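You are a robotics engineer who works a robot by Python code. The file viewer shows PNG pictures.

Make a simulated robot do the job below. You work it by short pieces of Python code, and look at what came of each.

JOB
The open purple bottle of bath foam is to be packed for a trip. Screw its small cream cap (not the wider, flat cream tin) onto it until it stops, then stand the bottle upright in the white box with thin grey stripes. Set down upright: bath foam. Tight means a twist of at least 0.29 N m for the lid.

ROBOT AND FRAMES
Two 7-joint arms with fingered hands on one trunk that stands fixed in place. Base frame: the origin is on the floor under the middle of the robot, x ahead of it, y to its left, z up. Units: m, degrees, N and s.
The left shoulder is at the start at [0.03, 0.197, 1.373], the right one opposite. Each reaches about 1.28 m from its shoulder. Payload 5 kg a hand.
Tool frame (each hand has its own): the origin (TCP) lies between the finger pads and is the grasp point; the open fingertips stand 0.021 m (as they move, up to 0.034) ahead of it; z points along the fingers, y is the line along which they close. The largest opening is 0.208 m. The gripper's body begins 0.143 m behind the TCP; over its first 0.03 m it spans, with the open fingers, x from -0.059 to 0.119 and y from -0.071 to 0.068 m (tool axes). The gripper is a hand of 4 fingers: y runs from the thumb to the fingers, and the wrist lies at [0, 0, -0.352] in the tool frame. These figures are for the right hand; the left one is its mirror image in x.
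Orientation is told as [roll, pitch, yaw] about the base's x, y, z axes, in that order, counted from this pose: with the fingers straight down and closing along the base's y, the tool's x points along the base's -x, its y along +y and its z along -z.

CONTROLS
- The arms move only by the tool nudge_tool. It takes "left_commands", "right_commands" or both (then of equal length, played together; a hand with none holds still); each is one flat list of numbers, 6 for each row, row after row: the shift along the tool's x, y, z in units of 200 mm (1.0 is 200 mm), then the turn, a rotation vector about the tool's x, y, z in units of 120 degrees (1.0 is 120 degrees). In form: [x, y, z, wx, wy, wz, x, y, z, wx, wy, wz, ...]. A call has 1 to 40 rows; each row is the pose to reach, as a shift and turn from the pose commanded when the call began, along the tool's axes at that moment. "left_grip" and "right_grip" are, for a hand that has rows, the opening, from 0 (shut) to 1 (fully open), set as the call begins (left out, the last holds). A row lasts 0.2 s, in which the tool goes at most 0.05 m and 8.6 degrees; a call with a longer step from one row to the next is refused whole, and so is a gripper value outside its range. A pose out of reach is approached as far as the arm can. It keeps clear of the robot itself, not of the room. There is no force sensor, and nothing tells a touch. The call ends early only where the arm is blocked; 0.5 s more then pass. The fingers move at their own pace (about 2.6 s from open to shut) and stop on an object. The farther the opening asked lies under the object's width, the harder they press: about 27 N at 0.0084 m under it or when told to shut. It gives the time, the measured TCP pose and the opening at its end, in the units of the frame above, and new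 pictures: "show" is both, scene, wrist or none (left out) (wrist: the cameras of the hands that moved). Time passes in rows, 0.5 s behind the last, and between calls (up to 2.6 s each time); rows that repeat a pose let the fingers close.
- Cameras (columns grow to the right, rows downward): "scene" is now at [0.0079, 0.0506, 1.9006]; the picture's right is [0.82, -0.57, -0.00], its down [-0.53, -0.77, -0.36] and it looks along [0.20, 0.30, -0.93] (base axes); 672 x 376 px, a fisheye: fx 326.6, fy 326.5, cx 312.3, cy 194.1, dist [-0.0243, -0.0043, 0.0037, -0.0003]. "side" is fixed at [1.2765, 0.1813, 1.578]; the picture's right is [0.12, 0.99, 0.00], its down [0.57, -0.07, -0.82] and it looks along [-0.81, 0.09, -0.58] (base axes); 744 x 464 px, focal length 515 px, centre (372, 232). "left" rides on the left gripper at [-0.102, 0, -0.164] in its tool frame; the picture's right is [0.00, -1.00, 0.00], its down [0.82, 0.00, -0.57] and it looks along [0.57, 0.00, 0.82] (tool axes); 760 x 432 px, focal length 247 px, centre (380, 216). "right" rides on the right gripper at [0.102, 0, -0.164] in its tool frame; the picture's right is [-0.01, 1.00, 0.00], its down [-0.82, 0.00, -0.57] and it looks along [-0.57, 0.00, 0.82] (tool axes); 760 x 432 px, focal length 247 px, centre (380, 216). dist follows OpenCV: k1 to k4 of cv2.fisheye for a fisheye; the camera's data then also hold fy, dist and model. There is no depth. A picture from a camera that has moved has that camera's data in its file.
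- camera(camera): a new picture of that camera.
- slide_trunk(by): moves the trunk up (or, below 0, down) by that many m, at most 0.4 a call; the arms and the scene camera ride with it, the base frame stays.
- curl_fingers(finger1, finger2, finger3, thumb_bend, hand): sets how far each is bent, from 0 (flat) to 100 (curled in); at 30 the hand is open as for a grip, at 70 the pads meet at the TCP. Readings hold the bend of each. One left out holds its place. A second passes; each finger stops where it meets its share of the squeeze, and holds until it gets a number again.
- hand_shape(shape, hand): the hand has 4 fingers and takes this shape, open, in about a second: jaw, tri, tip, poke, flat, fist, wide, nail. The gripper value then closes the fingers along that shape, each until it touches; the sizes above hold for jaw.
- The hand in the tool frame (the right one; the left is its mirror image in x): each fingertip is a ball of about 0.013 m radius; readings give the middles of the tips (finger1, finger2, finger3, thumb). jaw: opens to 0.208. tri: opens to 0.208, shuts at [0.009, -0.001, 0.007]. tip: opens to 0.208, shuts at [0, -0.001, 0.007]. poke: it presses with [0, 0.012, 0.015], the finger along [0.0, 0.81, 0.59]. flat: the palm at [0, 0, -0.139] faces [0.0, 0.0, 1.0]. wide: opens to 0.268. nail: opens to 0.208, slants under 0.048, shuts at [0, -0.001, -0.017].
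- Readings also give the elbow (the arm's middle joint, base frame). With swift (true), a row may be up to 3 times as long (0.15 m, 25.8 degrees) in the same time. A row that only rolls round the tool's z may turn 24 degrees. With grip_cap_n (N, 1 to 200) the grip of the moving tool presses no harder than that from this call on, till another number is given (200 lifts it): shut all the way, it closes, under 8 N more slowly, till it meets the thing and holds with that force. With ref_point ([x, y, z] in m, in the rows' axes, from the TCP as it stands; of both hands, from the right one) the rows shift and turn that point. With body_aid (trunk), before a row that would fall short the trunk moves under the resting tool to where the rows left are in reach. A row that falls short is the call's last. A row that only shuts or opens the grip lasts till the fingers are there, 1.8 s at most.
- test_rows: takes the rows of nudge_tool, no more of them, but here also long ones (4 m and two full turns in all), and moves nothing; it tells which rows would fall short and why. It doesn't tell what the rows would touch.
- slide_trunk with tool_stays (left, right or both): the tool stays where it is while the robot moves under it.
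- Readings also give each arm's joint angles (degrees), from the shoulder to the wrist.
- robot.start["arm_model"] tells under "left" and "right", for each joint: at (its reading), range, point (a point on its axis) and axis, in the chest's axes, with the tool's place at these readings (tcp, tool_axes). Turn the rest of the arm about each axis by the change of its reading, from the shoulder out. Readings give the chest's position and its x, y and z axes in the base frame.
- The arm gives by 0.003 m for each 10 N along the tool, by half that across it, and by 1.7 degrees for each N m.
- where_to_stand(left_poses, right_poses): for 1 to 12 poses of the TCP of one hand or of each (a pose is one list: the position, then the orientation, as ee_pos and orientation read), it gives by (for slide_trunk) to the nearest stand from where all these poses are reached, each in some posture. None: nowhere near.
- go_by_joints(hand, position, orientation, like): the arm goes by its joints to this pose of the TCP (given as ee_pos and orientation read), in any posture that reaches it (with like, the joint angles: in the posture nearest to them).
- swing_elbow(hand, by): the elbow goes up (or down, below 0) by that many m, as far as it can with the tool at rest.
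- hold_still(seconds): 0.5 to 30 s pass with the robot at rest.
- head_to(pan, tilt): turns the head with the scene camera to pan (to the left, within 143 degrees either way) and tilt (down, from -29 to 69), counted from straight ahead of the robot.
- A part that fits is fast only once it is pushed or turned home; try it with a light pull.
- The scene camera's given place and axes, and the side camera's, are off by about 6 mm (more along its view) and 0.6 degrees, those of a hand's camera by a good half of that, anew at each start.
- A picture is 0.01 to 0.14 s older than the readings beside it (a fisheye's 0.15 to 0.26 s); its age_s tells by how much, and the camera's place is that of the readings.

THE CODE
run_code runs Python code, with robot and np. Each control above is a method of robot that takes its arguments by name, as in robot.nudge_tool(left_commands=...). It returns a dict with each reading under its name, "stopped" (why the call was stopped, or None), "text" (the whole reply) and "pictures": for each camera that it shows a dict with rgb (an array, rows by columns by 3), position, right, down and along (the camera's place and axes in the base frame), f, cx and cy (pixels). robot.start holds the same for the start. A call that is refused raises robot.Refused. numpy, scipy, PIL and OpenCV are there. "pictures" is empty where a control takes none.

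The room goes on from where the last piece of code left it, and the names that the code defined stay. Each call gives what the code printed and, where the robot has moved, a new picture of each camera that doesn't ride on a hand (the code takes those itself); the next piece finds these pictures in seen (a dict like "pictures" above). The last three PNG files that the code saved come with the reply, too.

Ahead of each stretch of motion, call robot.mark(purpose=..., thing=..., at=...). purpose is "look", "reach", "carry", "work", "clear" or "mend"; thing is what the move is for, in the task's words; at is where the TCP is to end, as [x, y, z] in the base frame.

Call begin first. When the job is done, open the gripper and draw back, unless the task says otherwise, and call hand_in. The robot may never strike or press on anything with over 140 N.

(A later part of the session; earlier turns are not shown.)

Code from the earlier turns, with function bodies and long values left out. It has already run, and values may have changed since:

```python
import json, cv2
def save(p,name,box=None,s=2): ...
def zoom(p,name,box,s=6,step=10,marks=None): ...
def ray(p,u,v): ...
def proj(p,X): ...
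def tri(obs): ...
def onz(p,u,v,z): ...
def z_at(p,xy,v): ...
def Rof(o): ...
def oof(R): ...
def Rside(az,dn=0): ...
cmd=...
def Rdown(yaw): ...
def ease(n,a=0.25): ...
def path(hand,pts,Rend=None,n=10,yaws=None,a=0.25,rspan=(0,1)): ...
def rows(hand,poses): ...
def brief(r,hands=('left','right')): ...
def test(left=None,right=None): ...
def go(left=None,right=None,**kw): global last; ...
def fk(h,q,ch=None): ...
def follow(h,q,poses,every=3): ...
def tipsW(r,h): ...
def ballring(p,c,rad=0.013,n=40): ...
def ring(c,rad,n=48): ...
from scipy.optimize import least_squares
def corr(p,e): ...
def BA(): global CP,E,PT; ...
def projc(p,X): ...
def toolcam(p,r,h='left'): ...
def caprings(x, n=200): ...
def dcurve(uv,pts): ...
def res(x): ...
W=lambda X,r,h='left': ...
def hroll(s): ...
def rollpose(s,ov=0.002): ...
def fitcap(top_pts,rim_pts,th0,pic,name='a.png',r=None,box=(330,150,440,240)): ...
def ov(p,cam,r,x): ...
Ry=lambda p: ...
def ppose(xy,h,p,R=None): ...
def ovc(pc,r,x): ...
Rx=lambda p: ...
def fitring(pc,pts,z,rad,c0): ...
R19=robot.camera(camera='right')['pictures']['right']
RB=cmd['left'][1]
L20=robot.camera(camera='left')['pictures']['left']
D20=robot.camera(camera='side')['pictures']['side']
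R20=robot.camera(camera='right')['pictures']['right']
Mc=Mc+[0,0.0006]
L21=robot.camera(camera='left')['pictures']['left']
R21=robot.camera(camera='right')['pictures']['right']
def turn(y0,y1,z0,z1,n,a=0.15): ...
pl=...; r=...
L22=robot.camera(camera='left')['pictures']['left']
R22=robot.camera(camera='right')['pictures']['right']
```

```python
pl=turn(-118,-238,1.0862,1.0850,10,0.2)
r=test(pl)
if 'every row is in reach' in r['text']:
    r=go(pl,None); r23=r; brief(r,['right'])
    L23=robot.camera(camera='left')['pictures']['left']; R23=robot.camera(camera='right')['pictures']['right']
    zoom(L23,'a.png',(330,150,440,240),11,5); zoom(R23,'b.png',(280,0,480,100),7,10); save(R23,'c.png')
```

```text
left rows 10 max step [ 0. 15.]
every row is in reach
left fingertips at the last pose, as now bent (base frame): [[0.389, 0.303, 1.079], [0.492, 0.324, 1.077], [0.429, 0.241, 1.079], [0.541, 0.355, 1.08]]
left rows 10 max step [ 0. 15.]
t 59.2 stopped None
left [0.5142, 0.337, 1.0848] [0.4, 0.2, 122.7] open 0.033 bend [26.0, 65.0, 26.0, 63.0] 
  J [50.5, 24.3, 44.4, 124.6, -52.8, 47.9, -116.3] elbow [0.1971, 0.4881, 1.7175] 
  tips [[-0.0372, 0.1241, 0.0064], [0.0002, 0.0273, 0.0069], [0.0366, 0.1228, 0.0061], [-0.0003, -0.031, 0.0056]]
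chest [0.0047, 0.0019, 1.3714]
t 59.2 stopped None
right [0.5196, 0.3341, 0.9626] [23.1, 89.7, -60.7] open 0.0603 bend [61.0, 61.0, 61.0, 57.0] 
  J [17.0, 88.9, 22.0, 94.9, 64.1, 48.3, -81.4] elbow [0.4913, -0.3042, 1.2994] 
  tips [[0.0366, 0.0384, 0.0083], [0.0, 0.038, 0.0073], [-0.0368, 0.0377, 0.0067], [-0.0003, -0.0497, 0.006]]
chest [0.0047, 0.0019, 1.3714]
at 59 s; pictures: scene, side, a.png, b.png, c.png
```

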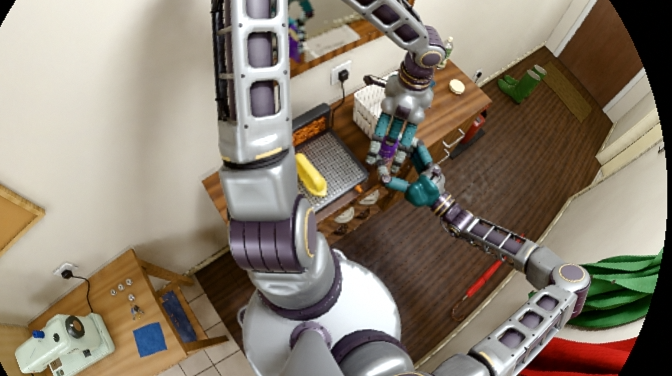

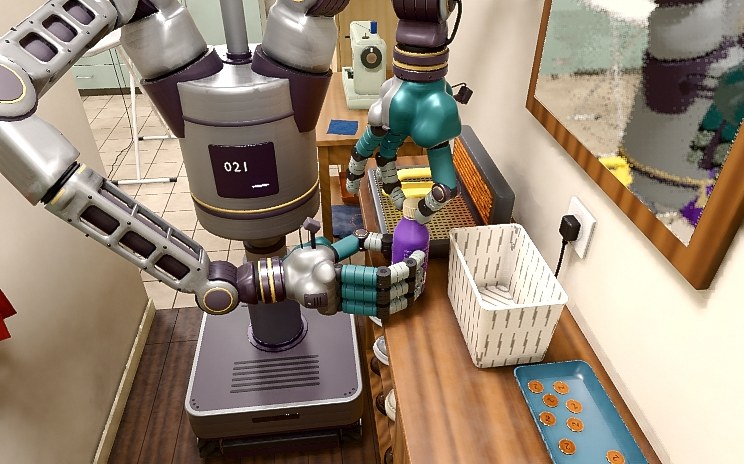

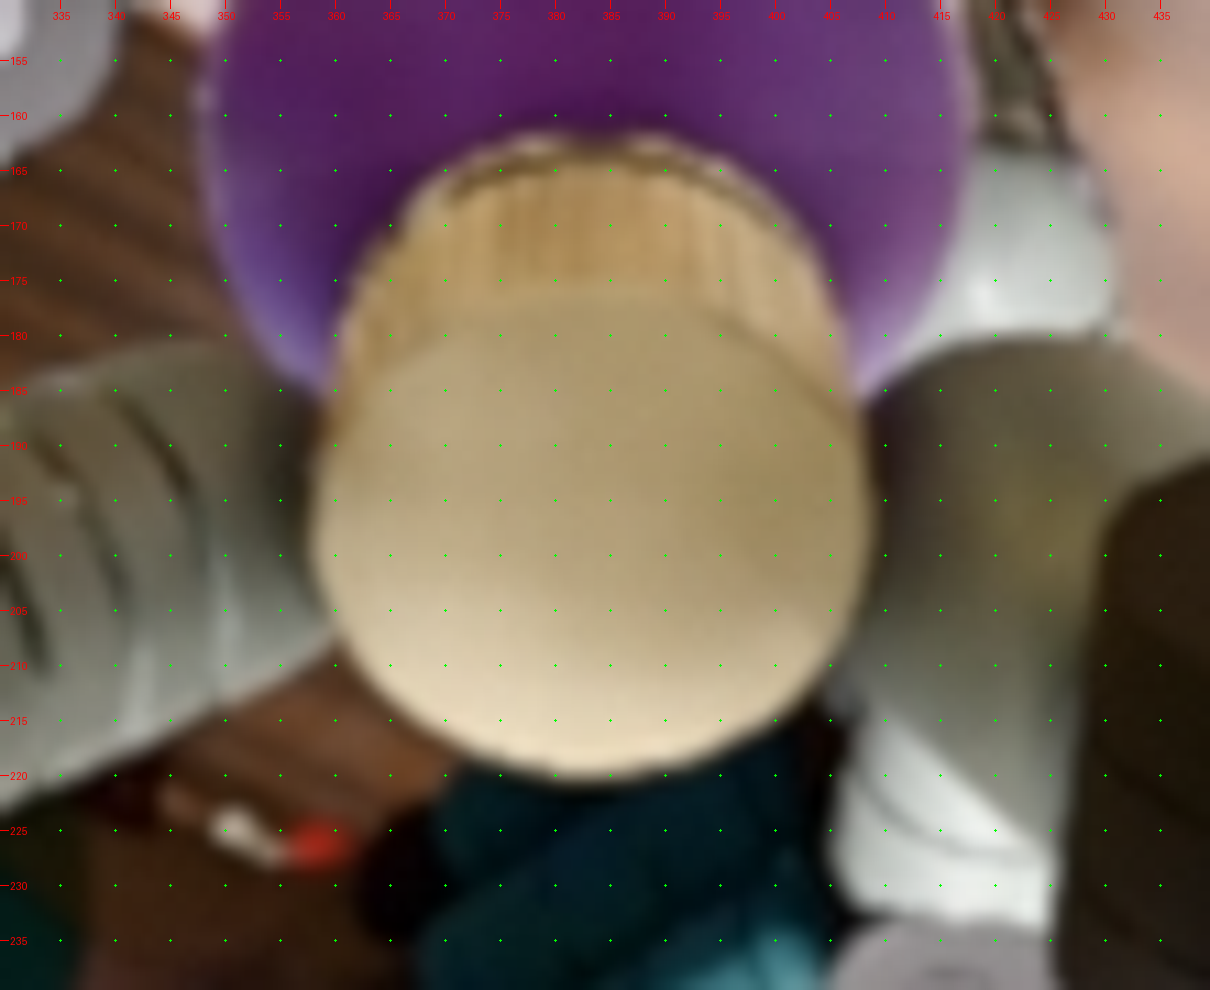

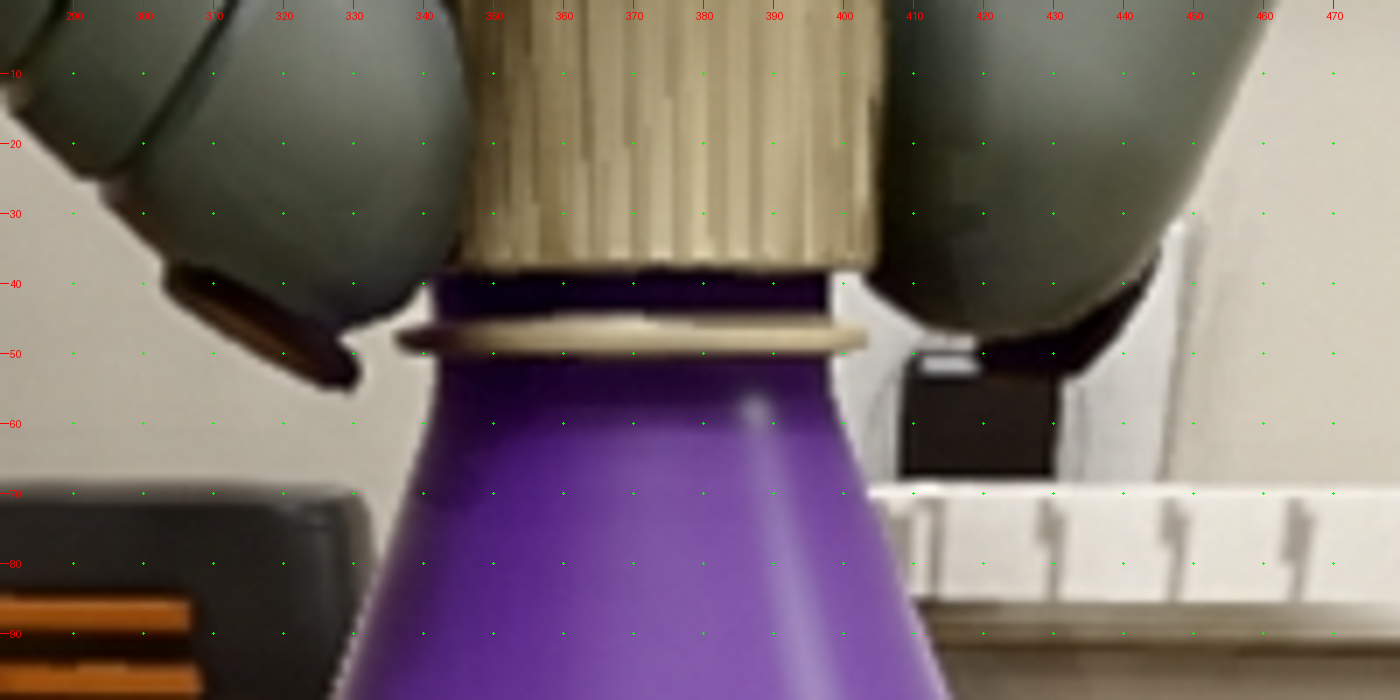

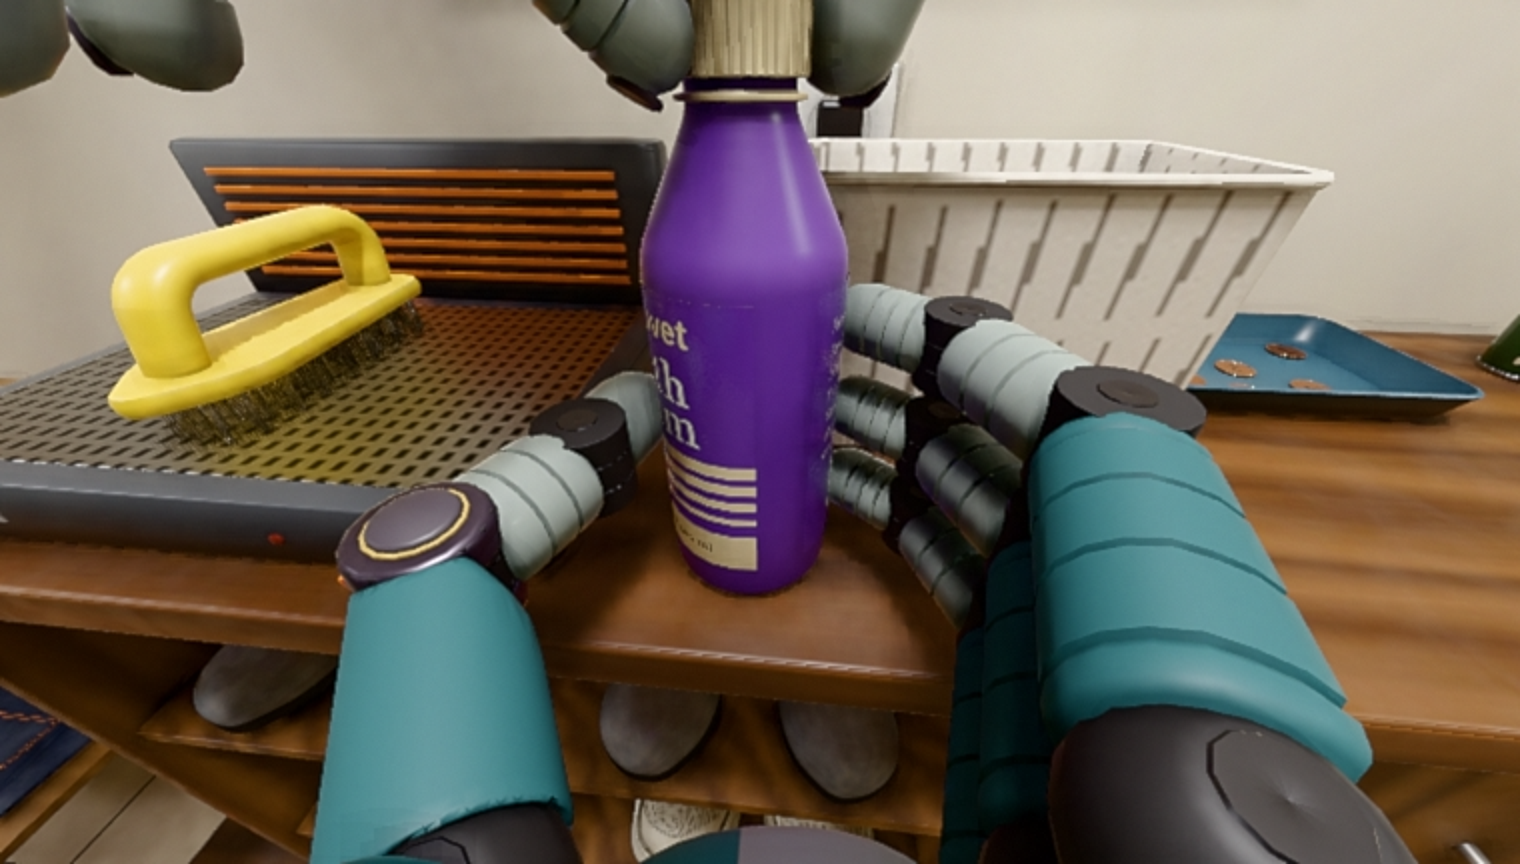

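```python
def camtwist(Pa,Pb):
    a=cv2.cvtColor(Pa['rgb'],cv2.COLOR_RGB2GRAY); b=cv2.cvtColor(Pb['rgb'],cv2.COLOR_RGB2GRAY)
    cl=cv2.createCLAHE(3,(8,8)); a=cl.apply(a); b=cl.apply(b)
    m=np.zeros_like(a); m[60:200,55:260]=255; m[65:100,430:680]=255; m[100:135,440:630]=255; m[160:205,610:755]=255; m[330:400,280:460]=255; m[240:300,20:150]=255
    p=cv2.goodFeaturesToTrack(a,300,0.02,6,mask=m); q,st,_=cv2.calcOpticalFlowPyrLK(a,b,p,None,winSize=(21,21),maxLevel=2)
    p=p[st[:,0]==1,0]; q=q[st[:,0]==1,0]; pc=corr(Pa,E['right']); X=[]
    for u,v in p:
        o,d=ray(pc,u+.5,v+.5)
        if v>325: t=(0.33-o[1])/d[1]
        elif u>425 and u<675 and v<140: t=(0.41-o[1])/d[1]
        elif u<300: t=min((0.92-o[2])/d[2],(0.58-o[1])/d[1]) if v<240 else (0.9-o[2])/d[2]
        else: t=(0.895-o[2])/d[2]
        X.append(o+t*d)
    X=np.array(X); o=least_squares(lambda e:(projc(corr(pc,e),X)-q).ravel(),np.zeros(6),loss='soft_l1',f_scale=.3,x_scale=.001)
    Rm=np.c_[pc['right'],pc['down'],pc['along']]; print(len(p),'shift',Rm@o.x[:3],'rot deg (base)',np.degrees(Rm@o.x[3:]).round(2),'res',np.median(abs(o.fun)).round(2))
for nm,Pb in(('R20',R20),('R21',R21),('R22',R22),('R23',R23)): print(nm,end=' '); camtwist(R19,Pb)
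def gap(Pb):
    g=Pb['rgb'].astype(float); col=(g[:,362:385,0]+g[:,362:385,1]).mean(1); 
    lo=col[28:47].min(); i=28+int(col[28:47].argmin())
    hi1=col[22:27].mean(); hi2=col[46:50].max()
    a=np.clip((hi1-col[24:i+1])/(hi1-lo),0,1); a=a[np.argmax(a>0.3)-1:].sum()
    b=np.clip((hi2-col[i+1:48])/(hi2-lo),0,1).sum(); return round(a+b,2)
print([gap(x) for x in(R20,R21,R22,R23)])
```

```text
R20 233 shift [-0.     -0.0001 -0.    ] rot deg (base) [-0.   -0.04 -0.01] res 0.05
R21 233 shift [ 0.0002 -0.      0.0001] rot deg (base) [-0.04  0.02 -0.01] res 0.06
R22 233 shift [-0.0004  0.0001  0.0001] rot deg (base) [-0.03 -0.15 -0.03] res 0.08
R23 233 shift [-0.0016  0.0009  0.0012] rot deg (base) [-0.29 -0.18 -0.57] res 0.21
[np.float64(14.38), np.float64(14.25), np.float64(9.6), np.float64(7.15)]
at 59 s; pictures: none, as the robot has not moved
```

```python
Mn=np.array([0.5138,0.3406])
pl=[(np.r_[Mc,1.085],Rdown(-238))]+[(np.r_[Mc+(Mn-Mc)*s,1.085],Rdown(-238-24*s)) for s in(0.2,0.45,0.7,0.9,1.0)]
r=test(pl)
robot.mark(purpose='work',thing='small cream cap',at=[float(Mn[0]),float(Mn[1]),1.085])
r=go(pl,None,grip_cap_n=200); r24=r; brief(r,['right'])
L24=robot.camera(camera='left')['pictures']['left']; R24=robot.camera(camera='right')['pictures']['right']
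zoom(L24,'a.png',(330,150,440,240),11,5); zoom(R24,'b.png',(280,0,480,100),7,10); save(R24,'c.png')
camtwist(R19,R24); print(gap(R24))
```

```text
left rows 6 max step [0.001 6.   ]
every row is in reach
left fingertips at the last pose, as now bent (base frame): [[0.385, 0.36, 1.079], [0.486, 0.337, 1.077], [0.397, 0.287, 1.079], [0.544, 0.345, 1.08]]
left rows 6 max step [0.001 6.   ]
t 60.9 stopped None
left [0.5131, 0.3394, 1.0869] [0.0, 0.3, 98.2] open 0.0303 bend [25.0, 66.0, 25.0, 64.0] 
  J [54.6, 25.6, 49.3, 124.8, -55.1, 49.6, -139.1] elbow [0.1934, 0.4992, 1.7058] 
  tips [[-0.0365, 0.125, 0.0052], [0.0001, 0.0244, 0.0062], [0.0375, 0.1241, 0.0062], [0.0005, -0.0287, 0.0049]]
chest [0.0045, 0.0019, 1.3713]
t 60.9 stopped None
right [0.5191, 0.3361, 0.9635] [-15.4, 89.4, -98.7] open 0.0605 bend [60.0, 61.0, 61.0, 57.0] 
  J [16.5, 88.7, 21.8, 94.7, 63.9, 48.4, -80.5] elbow [0.4977, -0.297, 1.3048] 
  tips [[0.0366, 0.0384, 0.0083], [0.0, 0.038, 0.0073], [-0.0369, 0.0378, 0.0075], [-0.0003, -0.0497, 0.006]]
chest [0.0045, 0.0019, 1.3713]
233 shift [-0.0007  0.0034  0.0028] rot deg (base) [-0.49  0.03 -0.21] res 0.22
7.42
at 61 s; pictures: scene, side, a.png, b.png, c.png
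```

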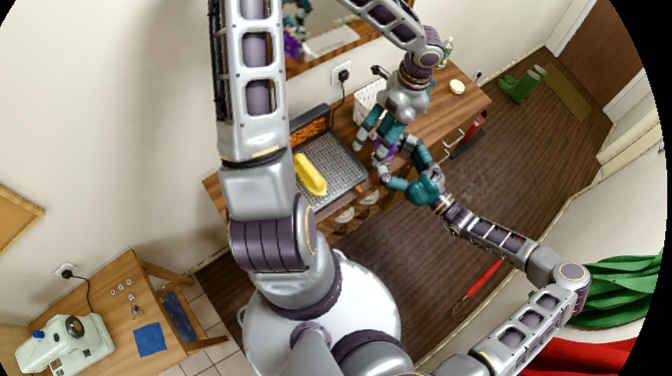

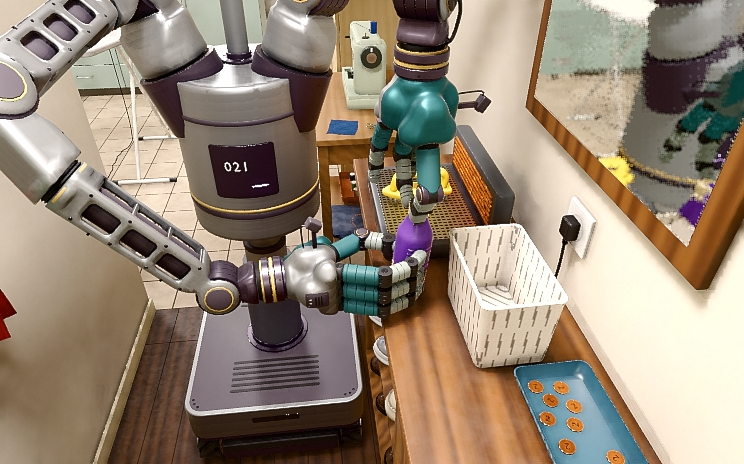

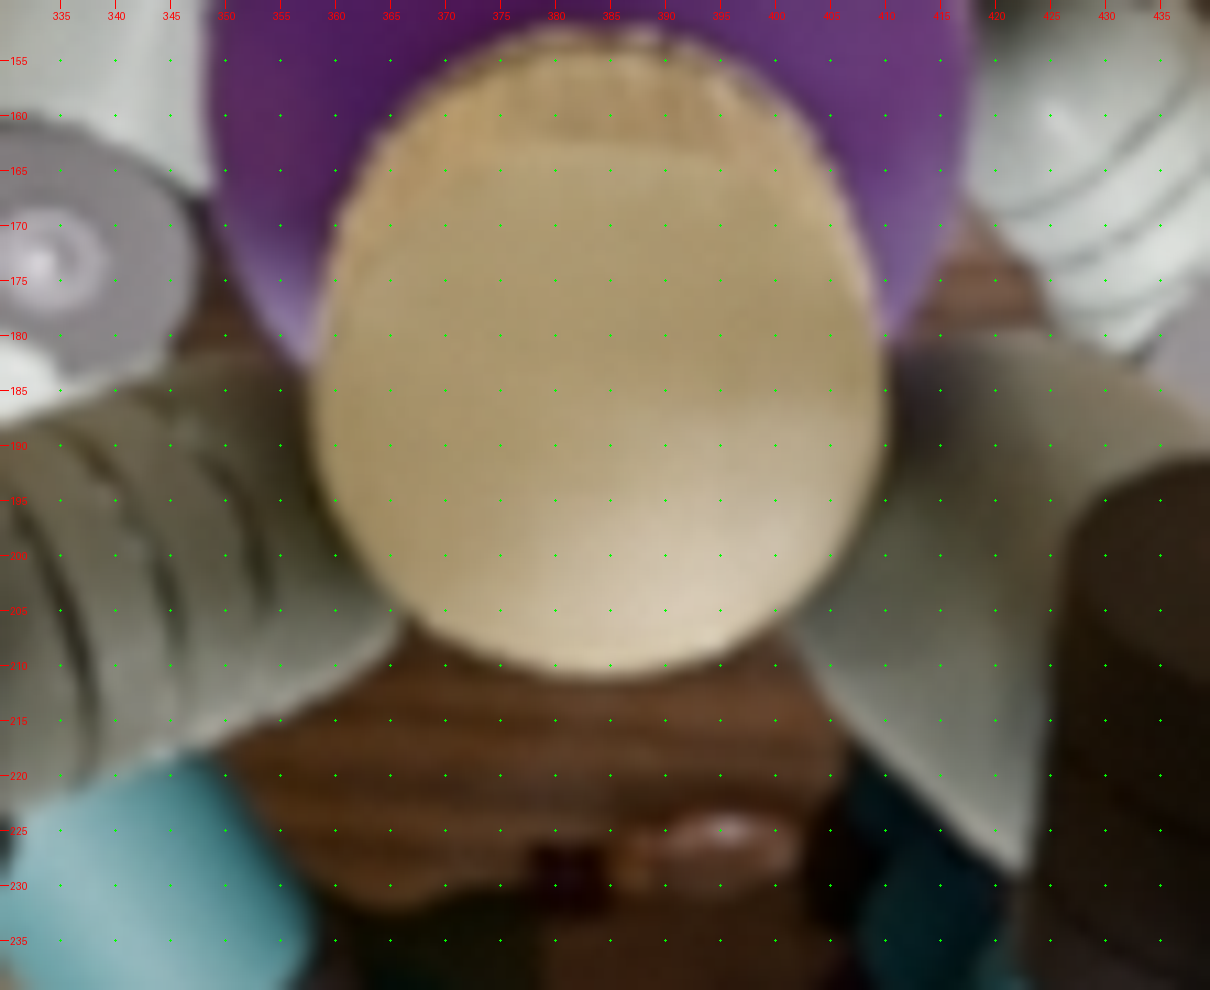

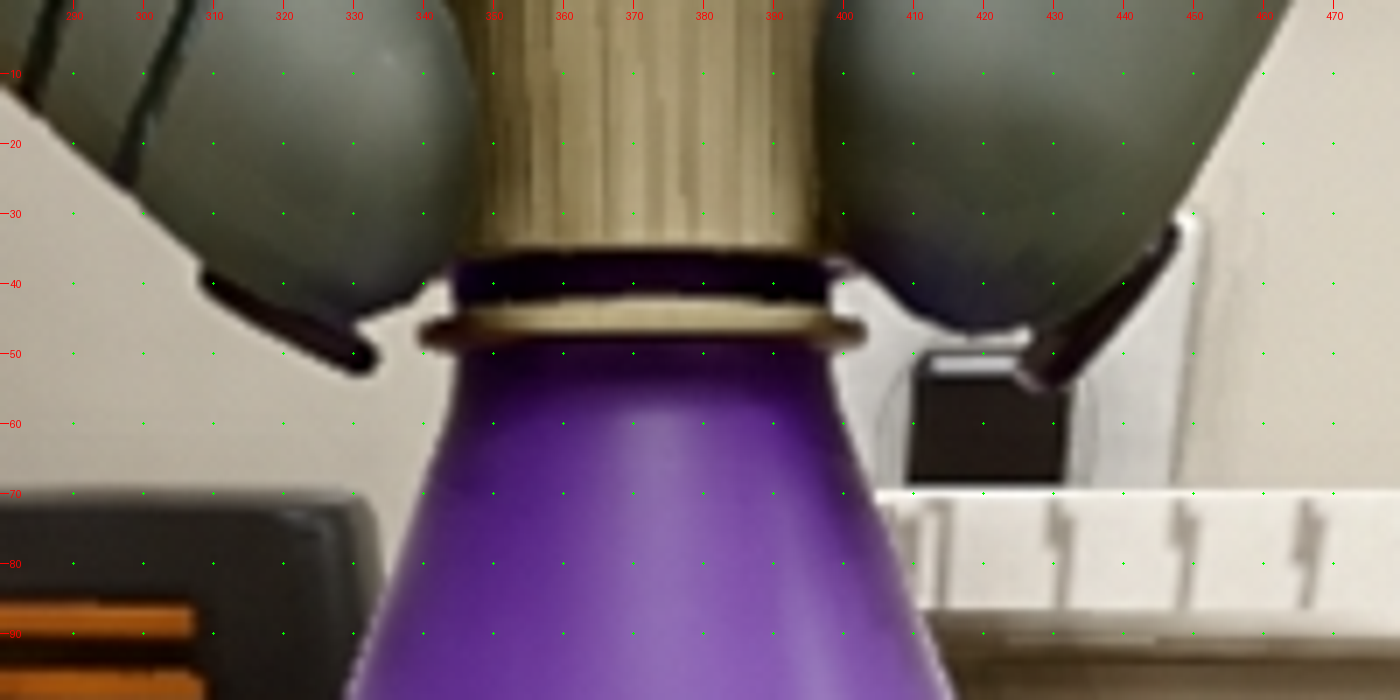

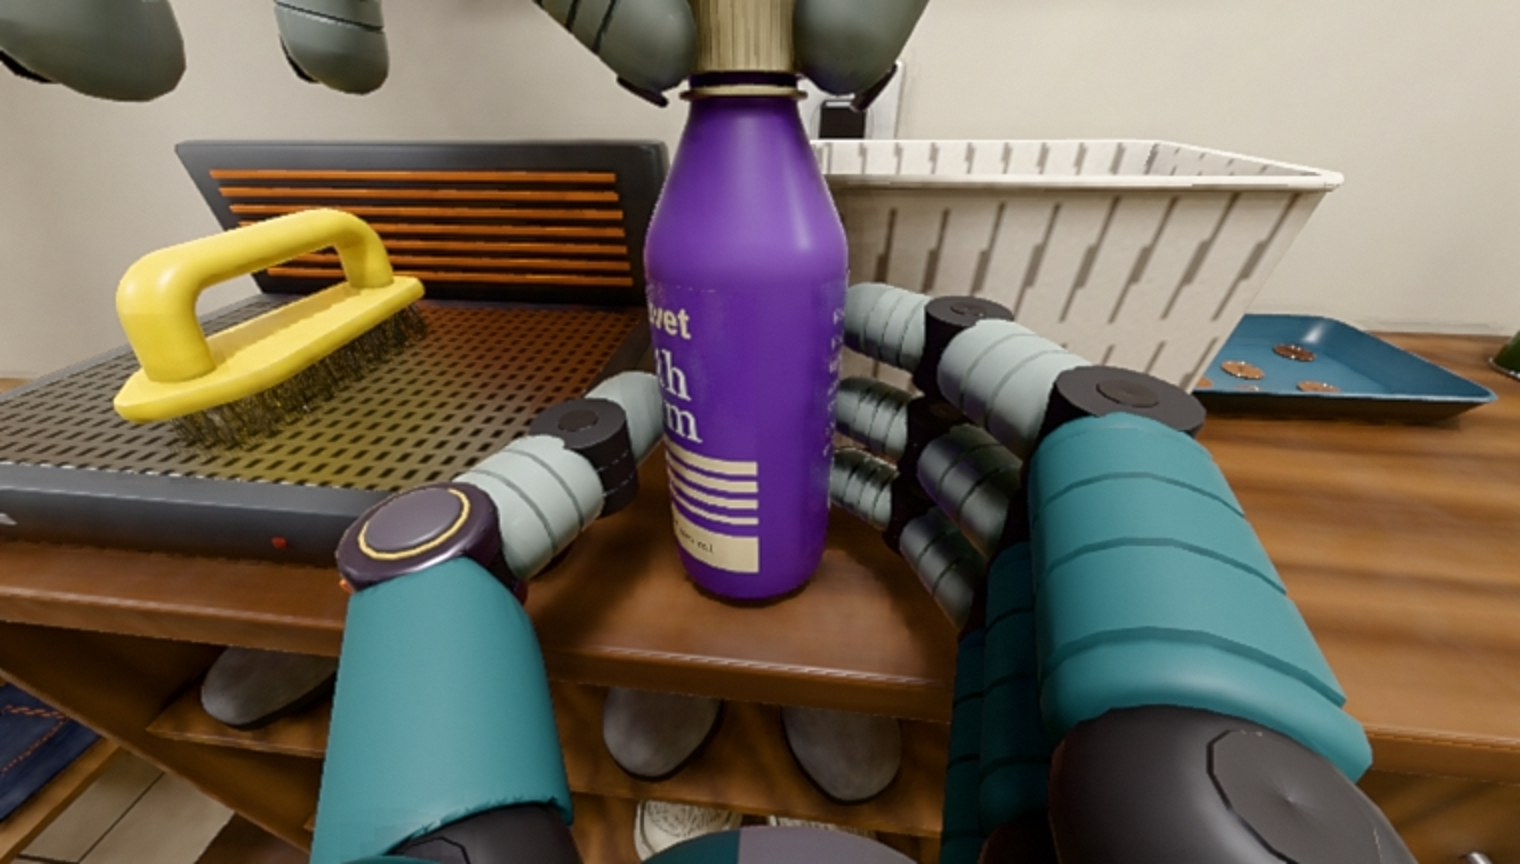

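```python
robot.mark(purpose='mend',thing='bath foam bottle',at=[float(Mn[0]),float(Mn[1]),1.085])
r=go([cmd['left']],[cmd['right']],left_grip=0.26,right_grip=0.37); r25=r
```

```text
left rows 1 max step [0 0]
right rows 1 max step [0 0]
t 62.3 stopped None
left [0.5128, 0.3409, 1.0856] [0.1, 0.2, 97.9] open 0.0537 bend [0.0, 60.0, 1.0, 60.0] 
  J [54.6, 25.7, 49.3, 124.7, -55.2, 49.8, -139.6] elbow [0.193, 0.5, 1.7081] 
  tips [[-0.0377, 0.1632, -0.0188], [-0.0003, 0.0388, 0.0075], [0.0373, 0.1625, -0.0169], [0.0, -0.0425, 0.0068]]
right [0.5194, 0.3343, 0.9618] [-86.7, 89.9, -169.8] open 0.0775 bend [55.0, 55.0, 55.0, 55.0] 
  J [16.5, 89.0, 21.5, 94.1, 63.2, 49.4, -80.1] elbow [0.4957, -0.2972, 1.3028] 
  tips [[0.0364, 0.0515, 0.0075], [-0.0004, 0.0509, 0.0082], [-0.0369, 0.0512, 0.0098], [-0.0007, -0.0544, 0.0063]]
chest [0.0048, 0.0019, 1.3712]
at 62 s; pictures: scene, side
```

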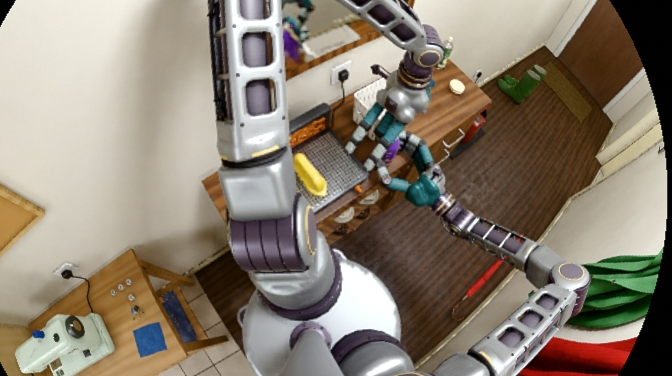

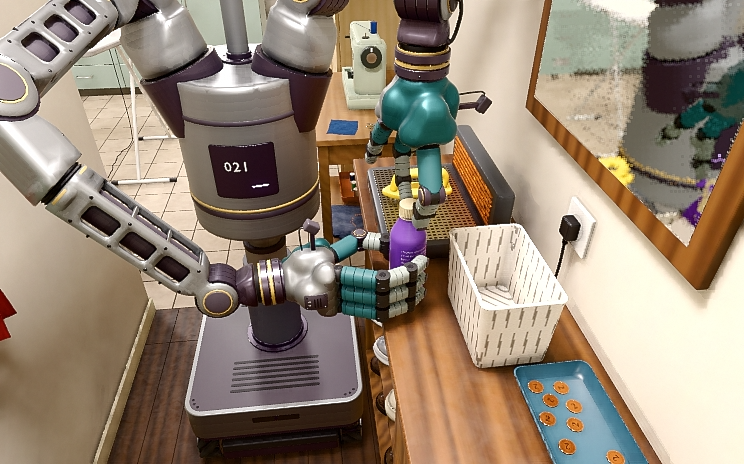

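```python
L25=robot.camera(camera='left')['pictures']['left']; R25=robot.camera(camera='right')['pictures']['right']
zoom(L25,'a.png',(320,150,450,240),9,5); zoom(R25,'b.png',(280,0,480,100),7,10); save(R25,'c.png')
camtwist(R19,R25); print(gap(R25))
```

```text
233 shift [0.0004 0.0001 0.0002] rot deg (base) [-0.1  -0.02  0.1 ] res 0.09
7.19
at 62 s; pictures: a.png, b.png, c.png
```

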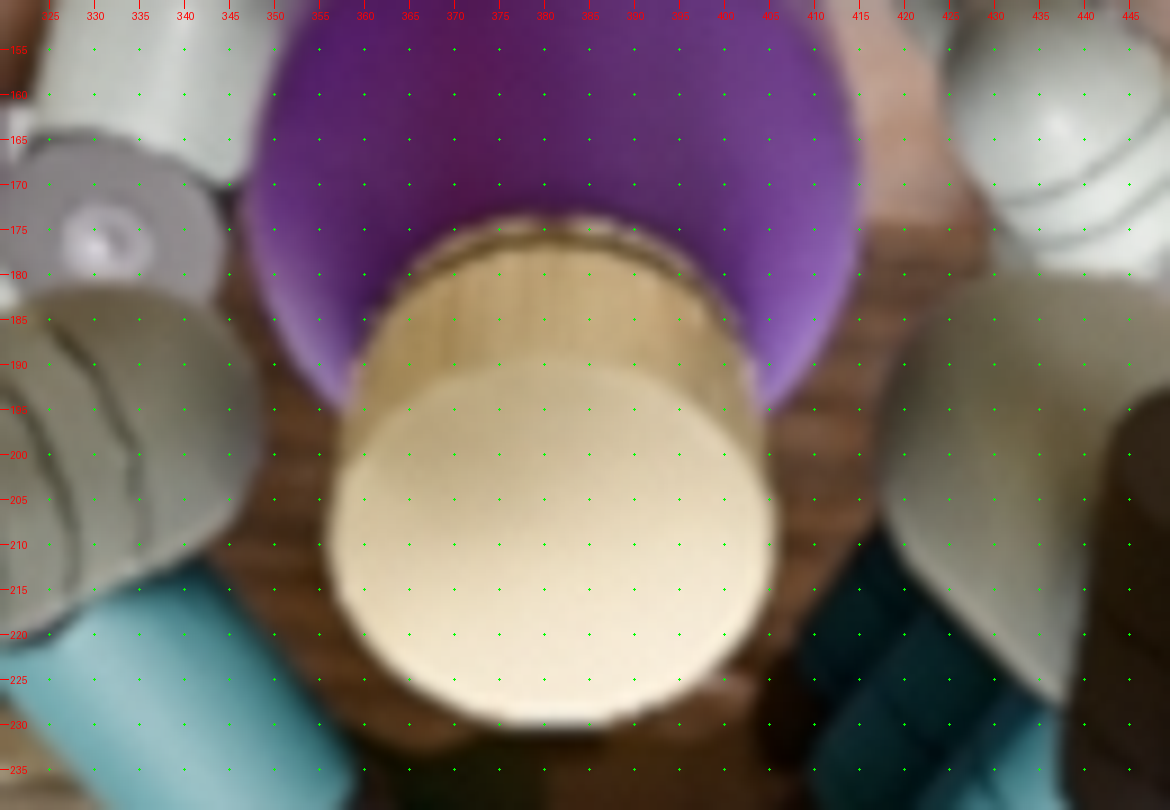

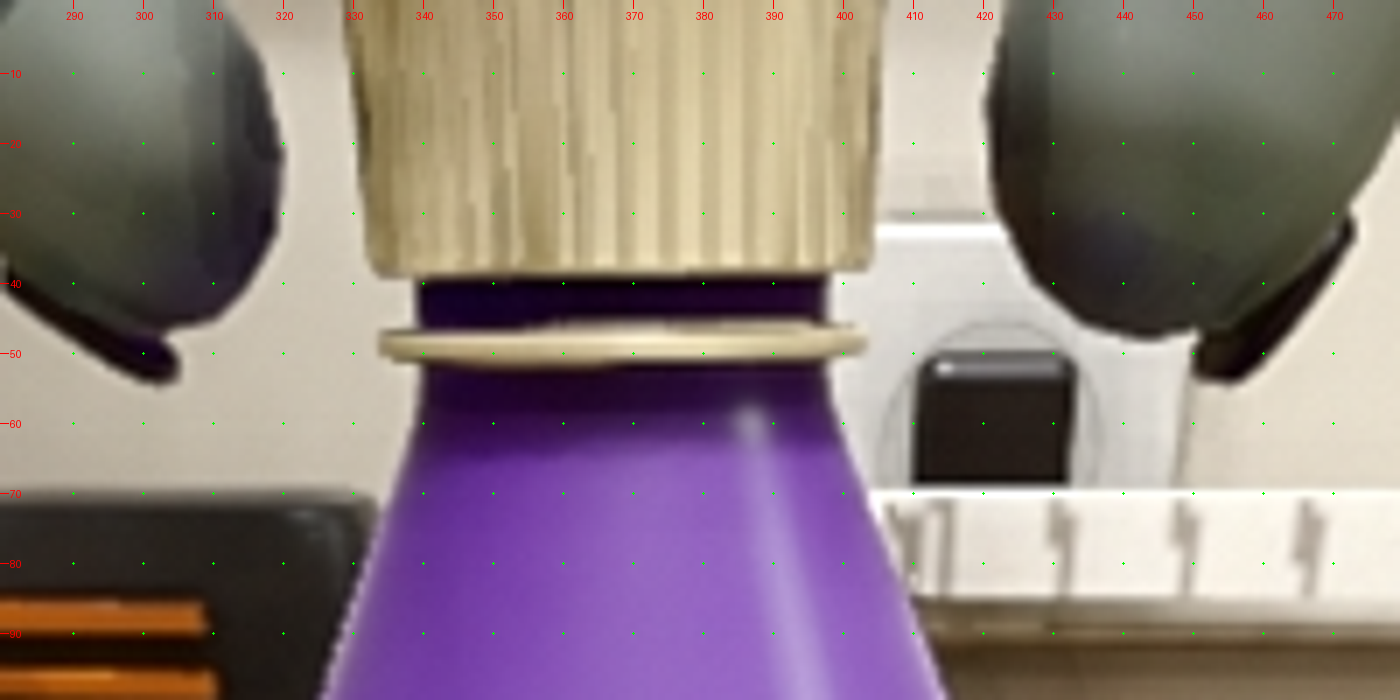

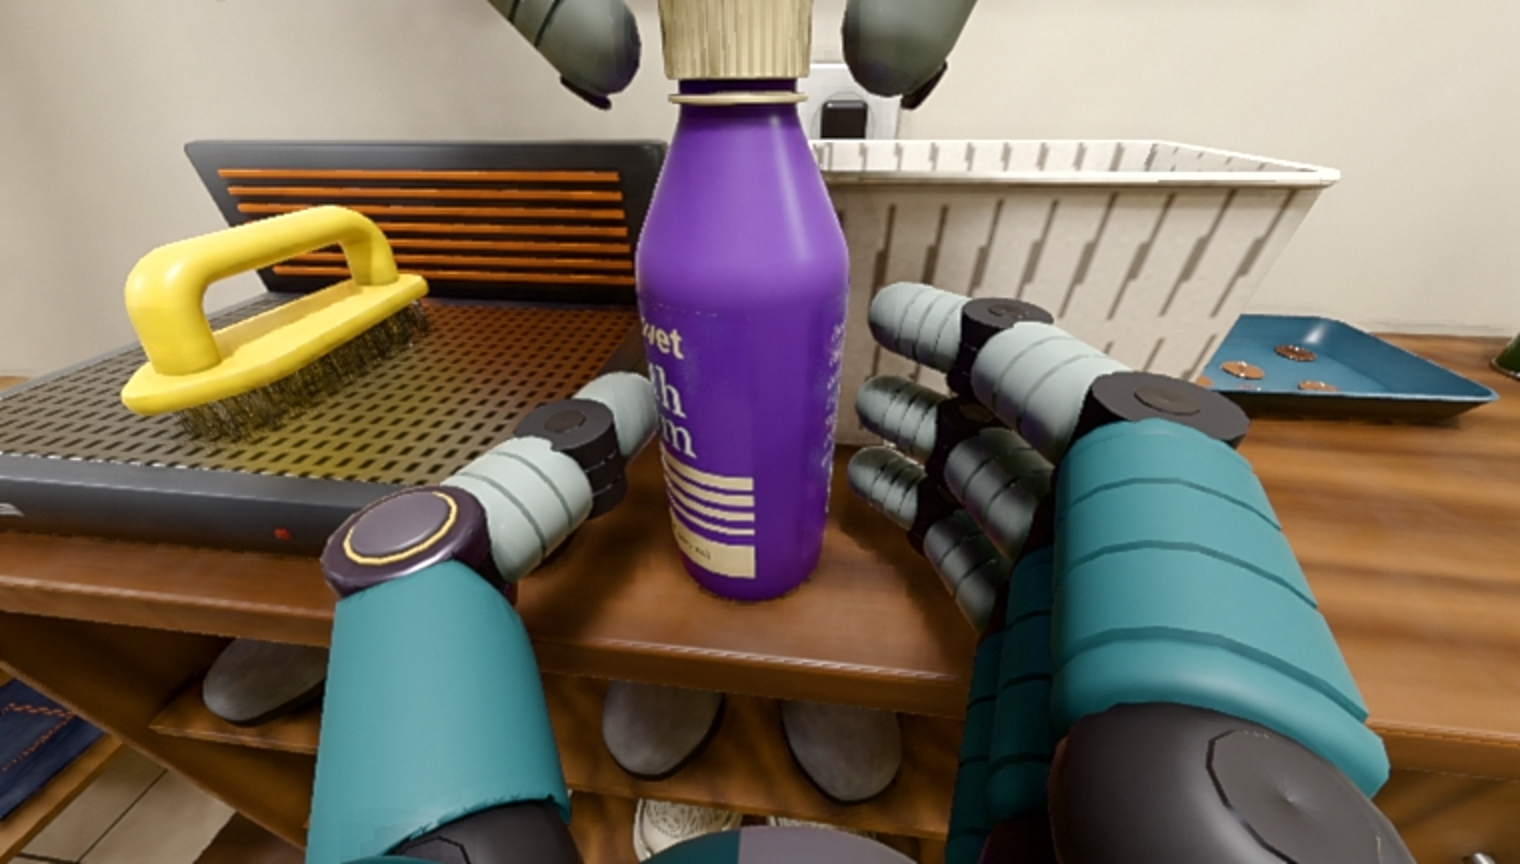

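```python
L25c=corr(L25,E['left']); cc=onz(L25c,381.5,209.8,1.0893); print(cc)
off=np.array([0.0008,0.0003])
R212=Rdown(-212); Mk=cc[:2]+off-0.0015*R212[:2,0]
pl=[(np.r_[Mn+(Mk-Mn)*s,1.0858],Rdown(-262+50*s)) for s in ease(8,0.2)]
r=test(pl,[cmd['right']]*8)
robot.mark(purpose='reach',thing='small cream cap',at=[float(Mk[0]),float(Mk[1]),1.0858])
r=go(pl,[cmd['right']]*8,right_grip=0); r26=r
```

```text
[0.513  0.3363 1.0893]
left rows 8 max step [0.001 7.813]
right rows 8 max step [0 0]
every row is in reach
left fingertips at the last pose, as now bent (base frame): [[0.394, 0.219, 1.104], [0.491, 0.305, 1.078], [0.457, 0.181, 1.104], [0.534, 0.373, 1.08]]
right fingertips at the last pose, as now bent (base frame): [[0.57, 0.348, 0.998], [0.569, 0.348, 0.961], [0.569, 0.349, 0.924], [0.464, 0.333, 0.961]]
left rows 8 max step [0.001 7.813]
right rows 8 max step [0 0]
t 64.5 stopped None
left [0.5098, 0.3379, 1.0869] [-0.1, 0.0, 148.0] open 0.0541 bend [1.0, 60.0, 0.0, 60.0] 
  J [47.4, 22.6, 40.4, 125.5, -51.5, 46.0, -91.8] elbow [0.1945, 0.4714, 1.7287] 
  tips [[-0.0364, 0.1612, -0.0159], [-0.0003, 0.0388, 0.0075], [0.0371, 0.1636, -0.0198], [0.0, -0.0425, 0.0068]]
right [0.5194, 0.3344, 0.9617] [-61.8, 89.9, -144.8] open 0.0605 bend [61.0, 61.0, 61.0, 56.0] 
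  J [16.5, 89.0, 21.5, 94.0, 63.2, 49.4, -80.1] elbow [0.4957, -0.2972, 1.3028] 
  tips [[0.0369, 0.037, 0.0083], [-0.0003, 0.0371, 0.0084], [-0.0376, 0.0367, 0.0081], [0.0004, -0.0507, 0.0054]]
chest [0.0047, 0.0024, 1.3715]
at 65 s; pictures: scene, side
```

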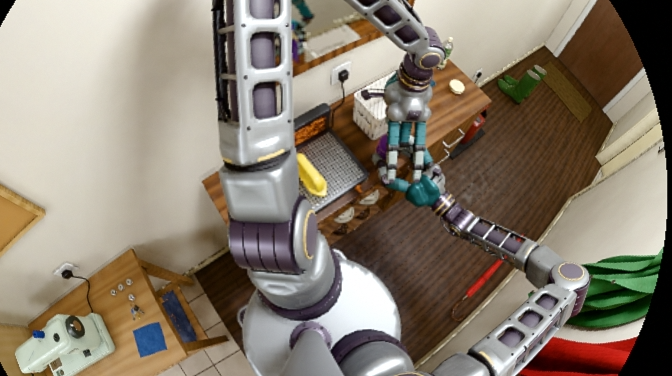

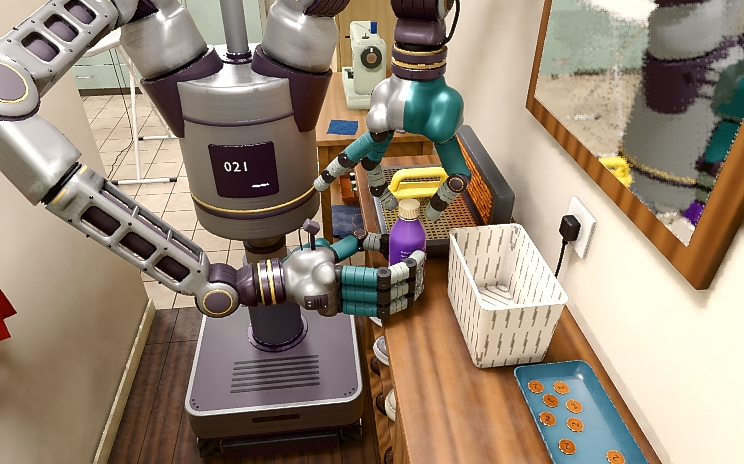

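```python
L26=robot.camera(camera='left')['pictures']['left']; R26=robot.camera(camera='right')['pictures']['right']
zoom(L26,'a.png',(320,150,450,240),9,5); save(R26,'c.png')
camtwist(R19,R26); print(gap(R26))
```

```text
233 shift [0.0003 0.0003 0.0003] rot deg (base) [-0.15 -0.02  0.1 ] res 0.12
7.57
at 65 s; pictures: a.png, c.png
```

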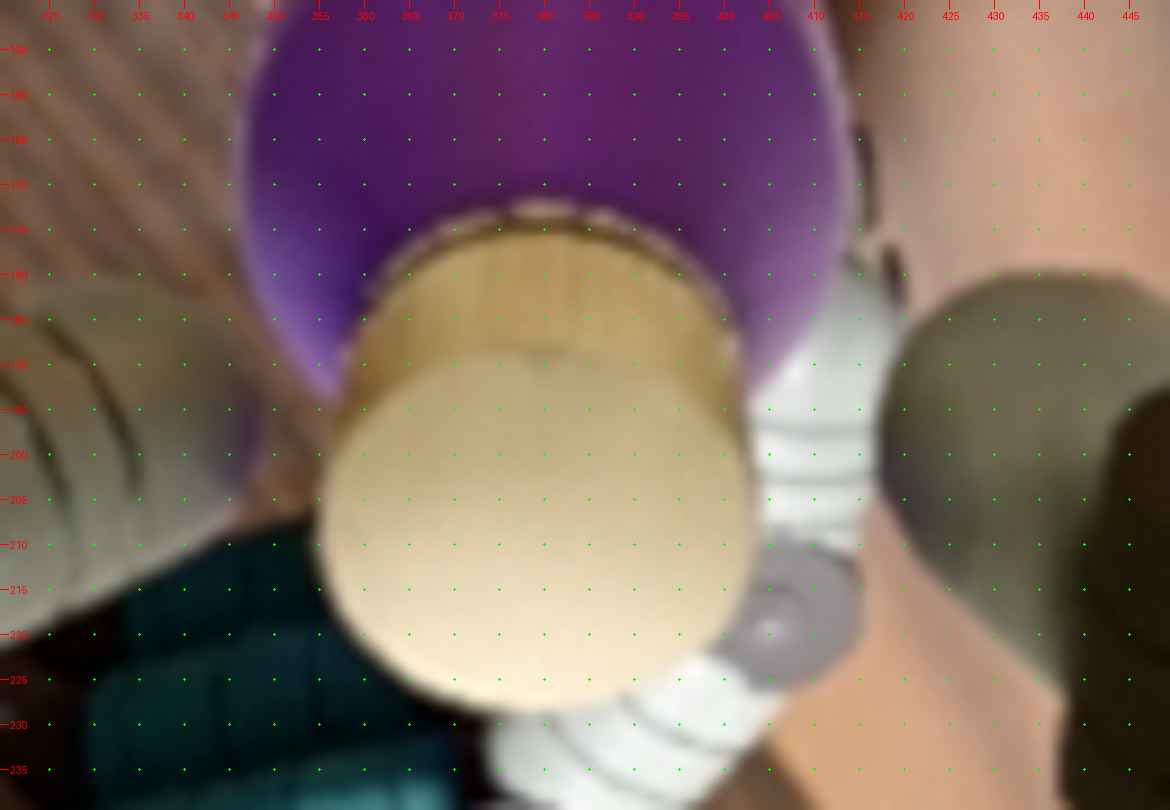

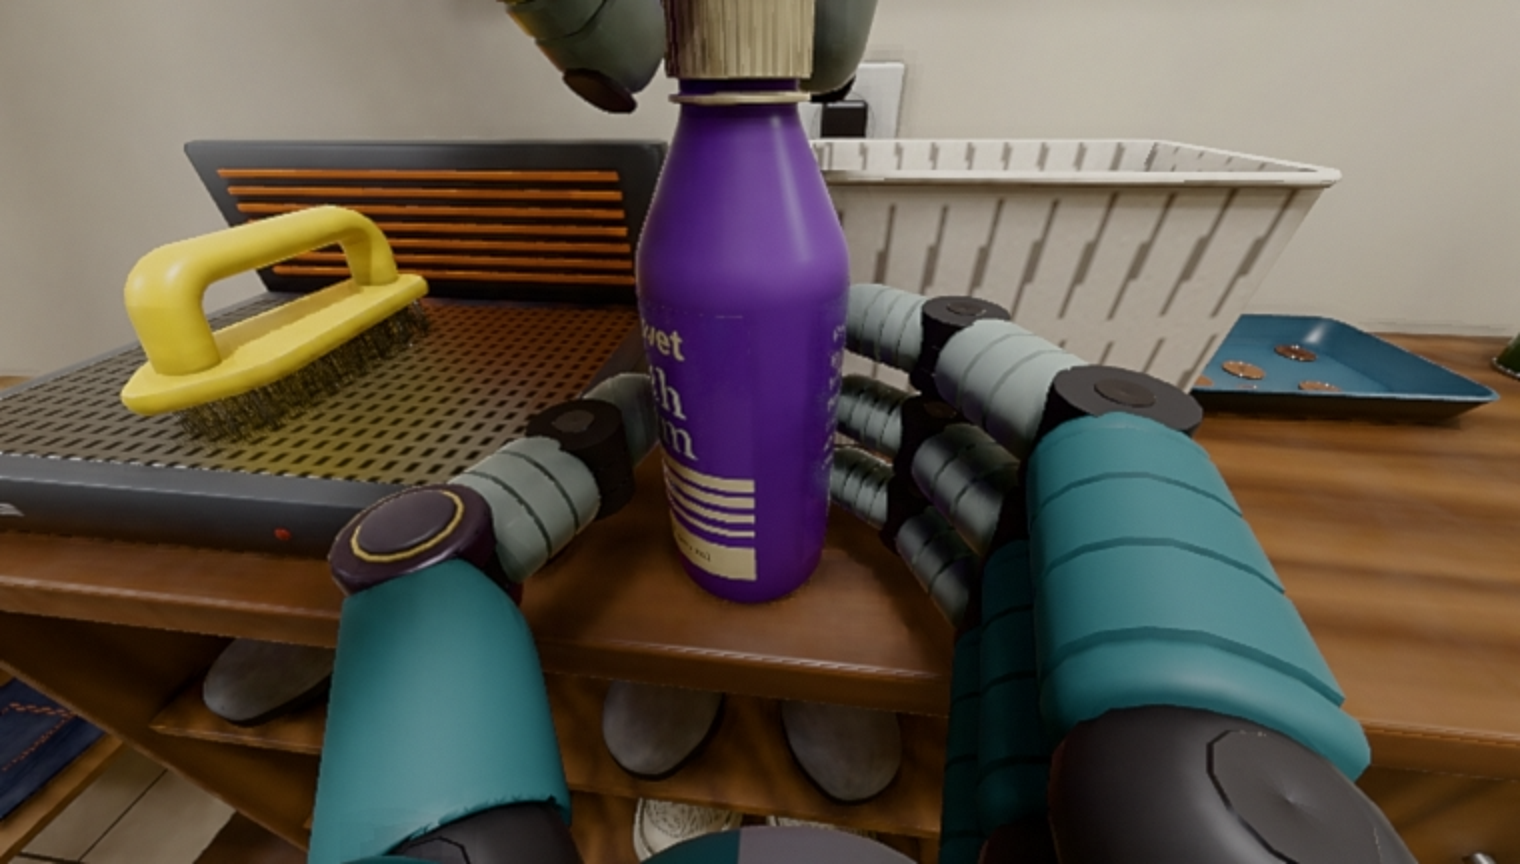

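```python
Mk=Mk+0.003*R212[:2,1]+0.0028*R212[:2,0]
r=go([(np.r_[Mk,1.0855],R212)]*6,None,left_grip=0); r27=r
```

```text
left rows 6 max step [0.004 0.   ]
t 66.2 stopped None
left [0.5125, 0.3333, 1.0858] [-0.1, 0.0, 147.9] open 0.0316 bend [12.0, 64.0, 12.0, 64.0] 
  J [46.8, 22.9, 40.4, 125.4, -51.7, 46.1, -91.3] elbow [0.1979, 0.4724, 1.7282] 
  tips [[-0.0371, 0.142, -0.0025], [-0.0004, 0.0285, 0.0083], [0.037, 0.1461, -0.0057], [-0.0004, -0.0301, 0.0047]]
chest [0.0048, 0.0023, 1.3715]
at 66 s; pictures: scene, side
```

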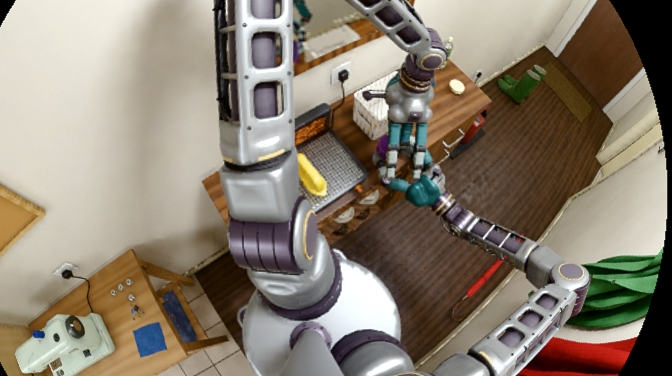

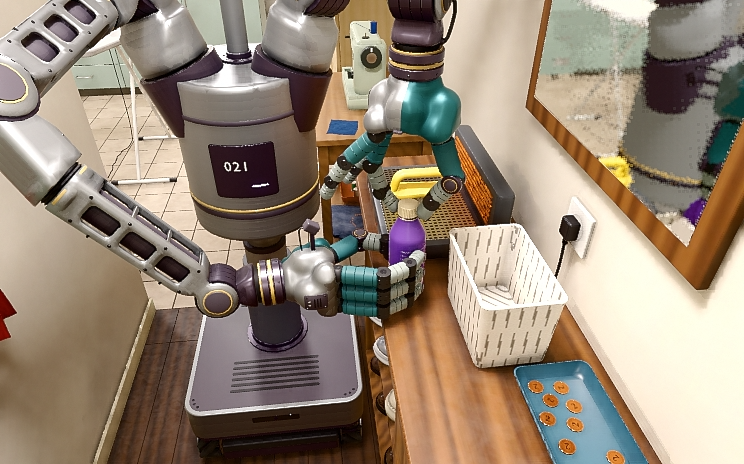

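```python
L27=robot.camera(camera='left')['pictures']['left']; R27=robot.camera(camera='right')['pictures']['right']
zoom(L27,'a.png',(320,150,450,240),9,5); zoom(R27,'b.png',(280,0,480,100),7,10)
camtwist(R26,R27); print(gap(R27))
```

```text
247 shift [-0.     -0.0004 -0.0001] rot deg (base) [ 0.1  -0.08  0.04] res 0.06
7.46
at 66 s; pictures: a.png, b.png
```

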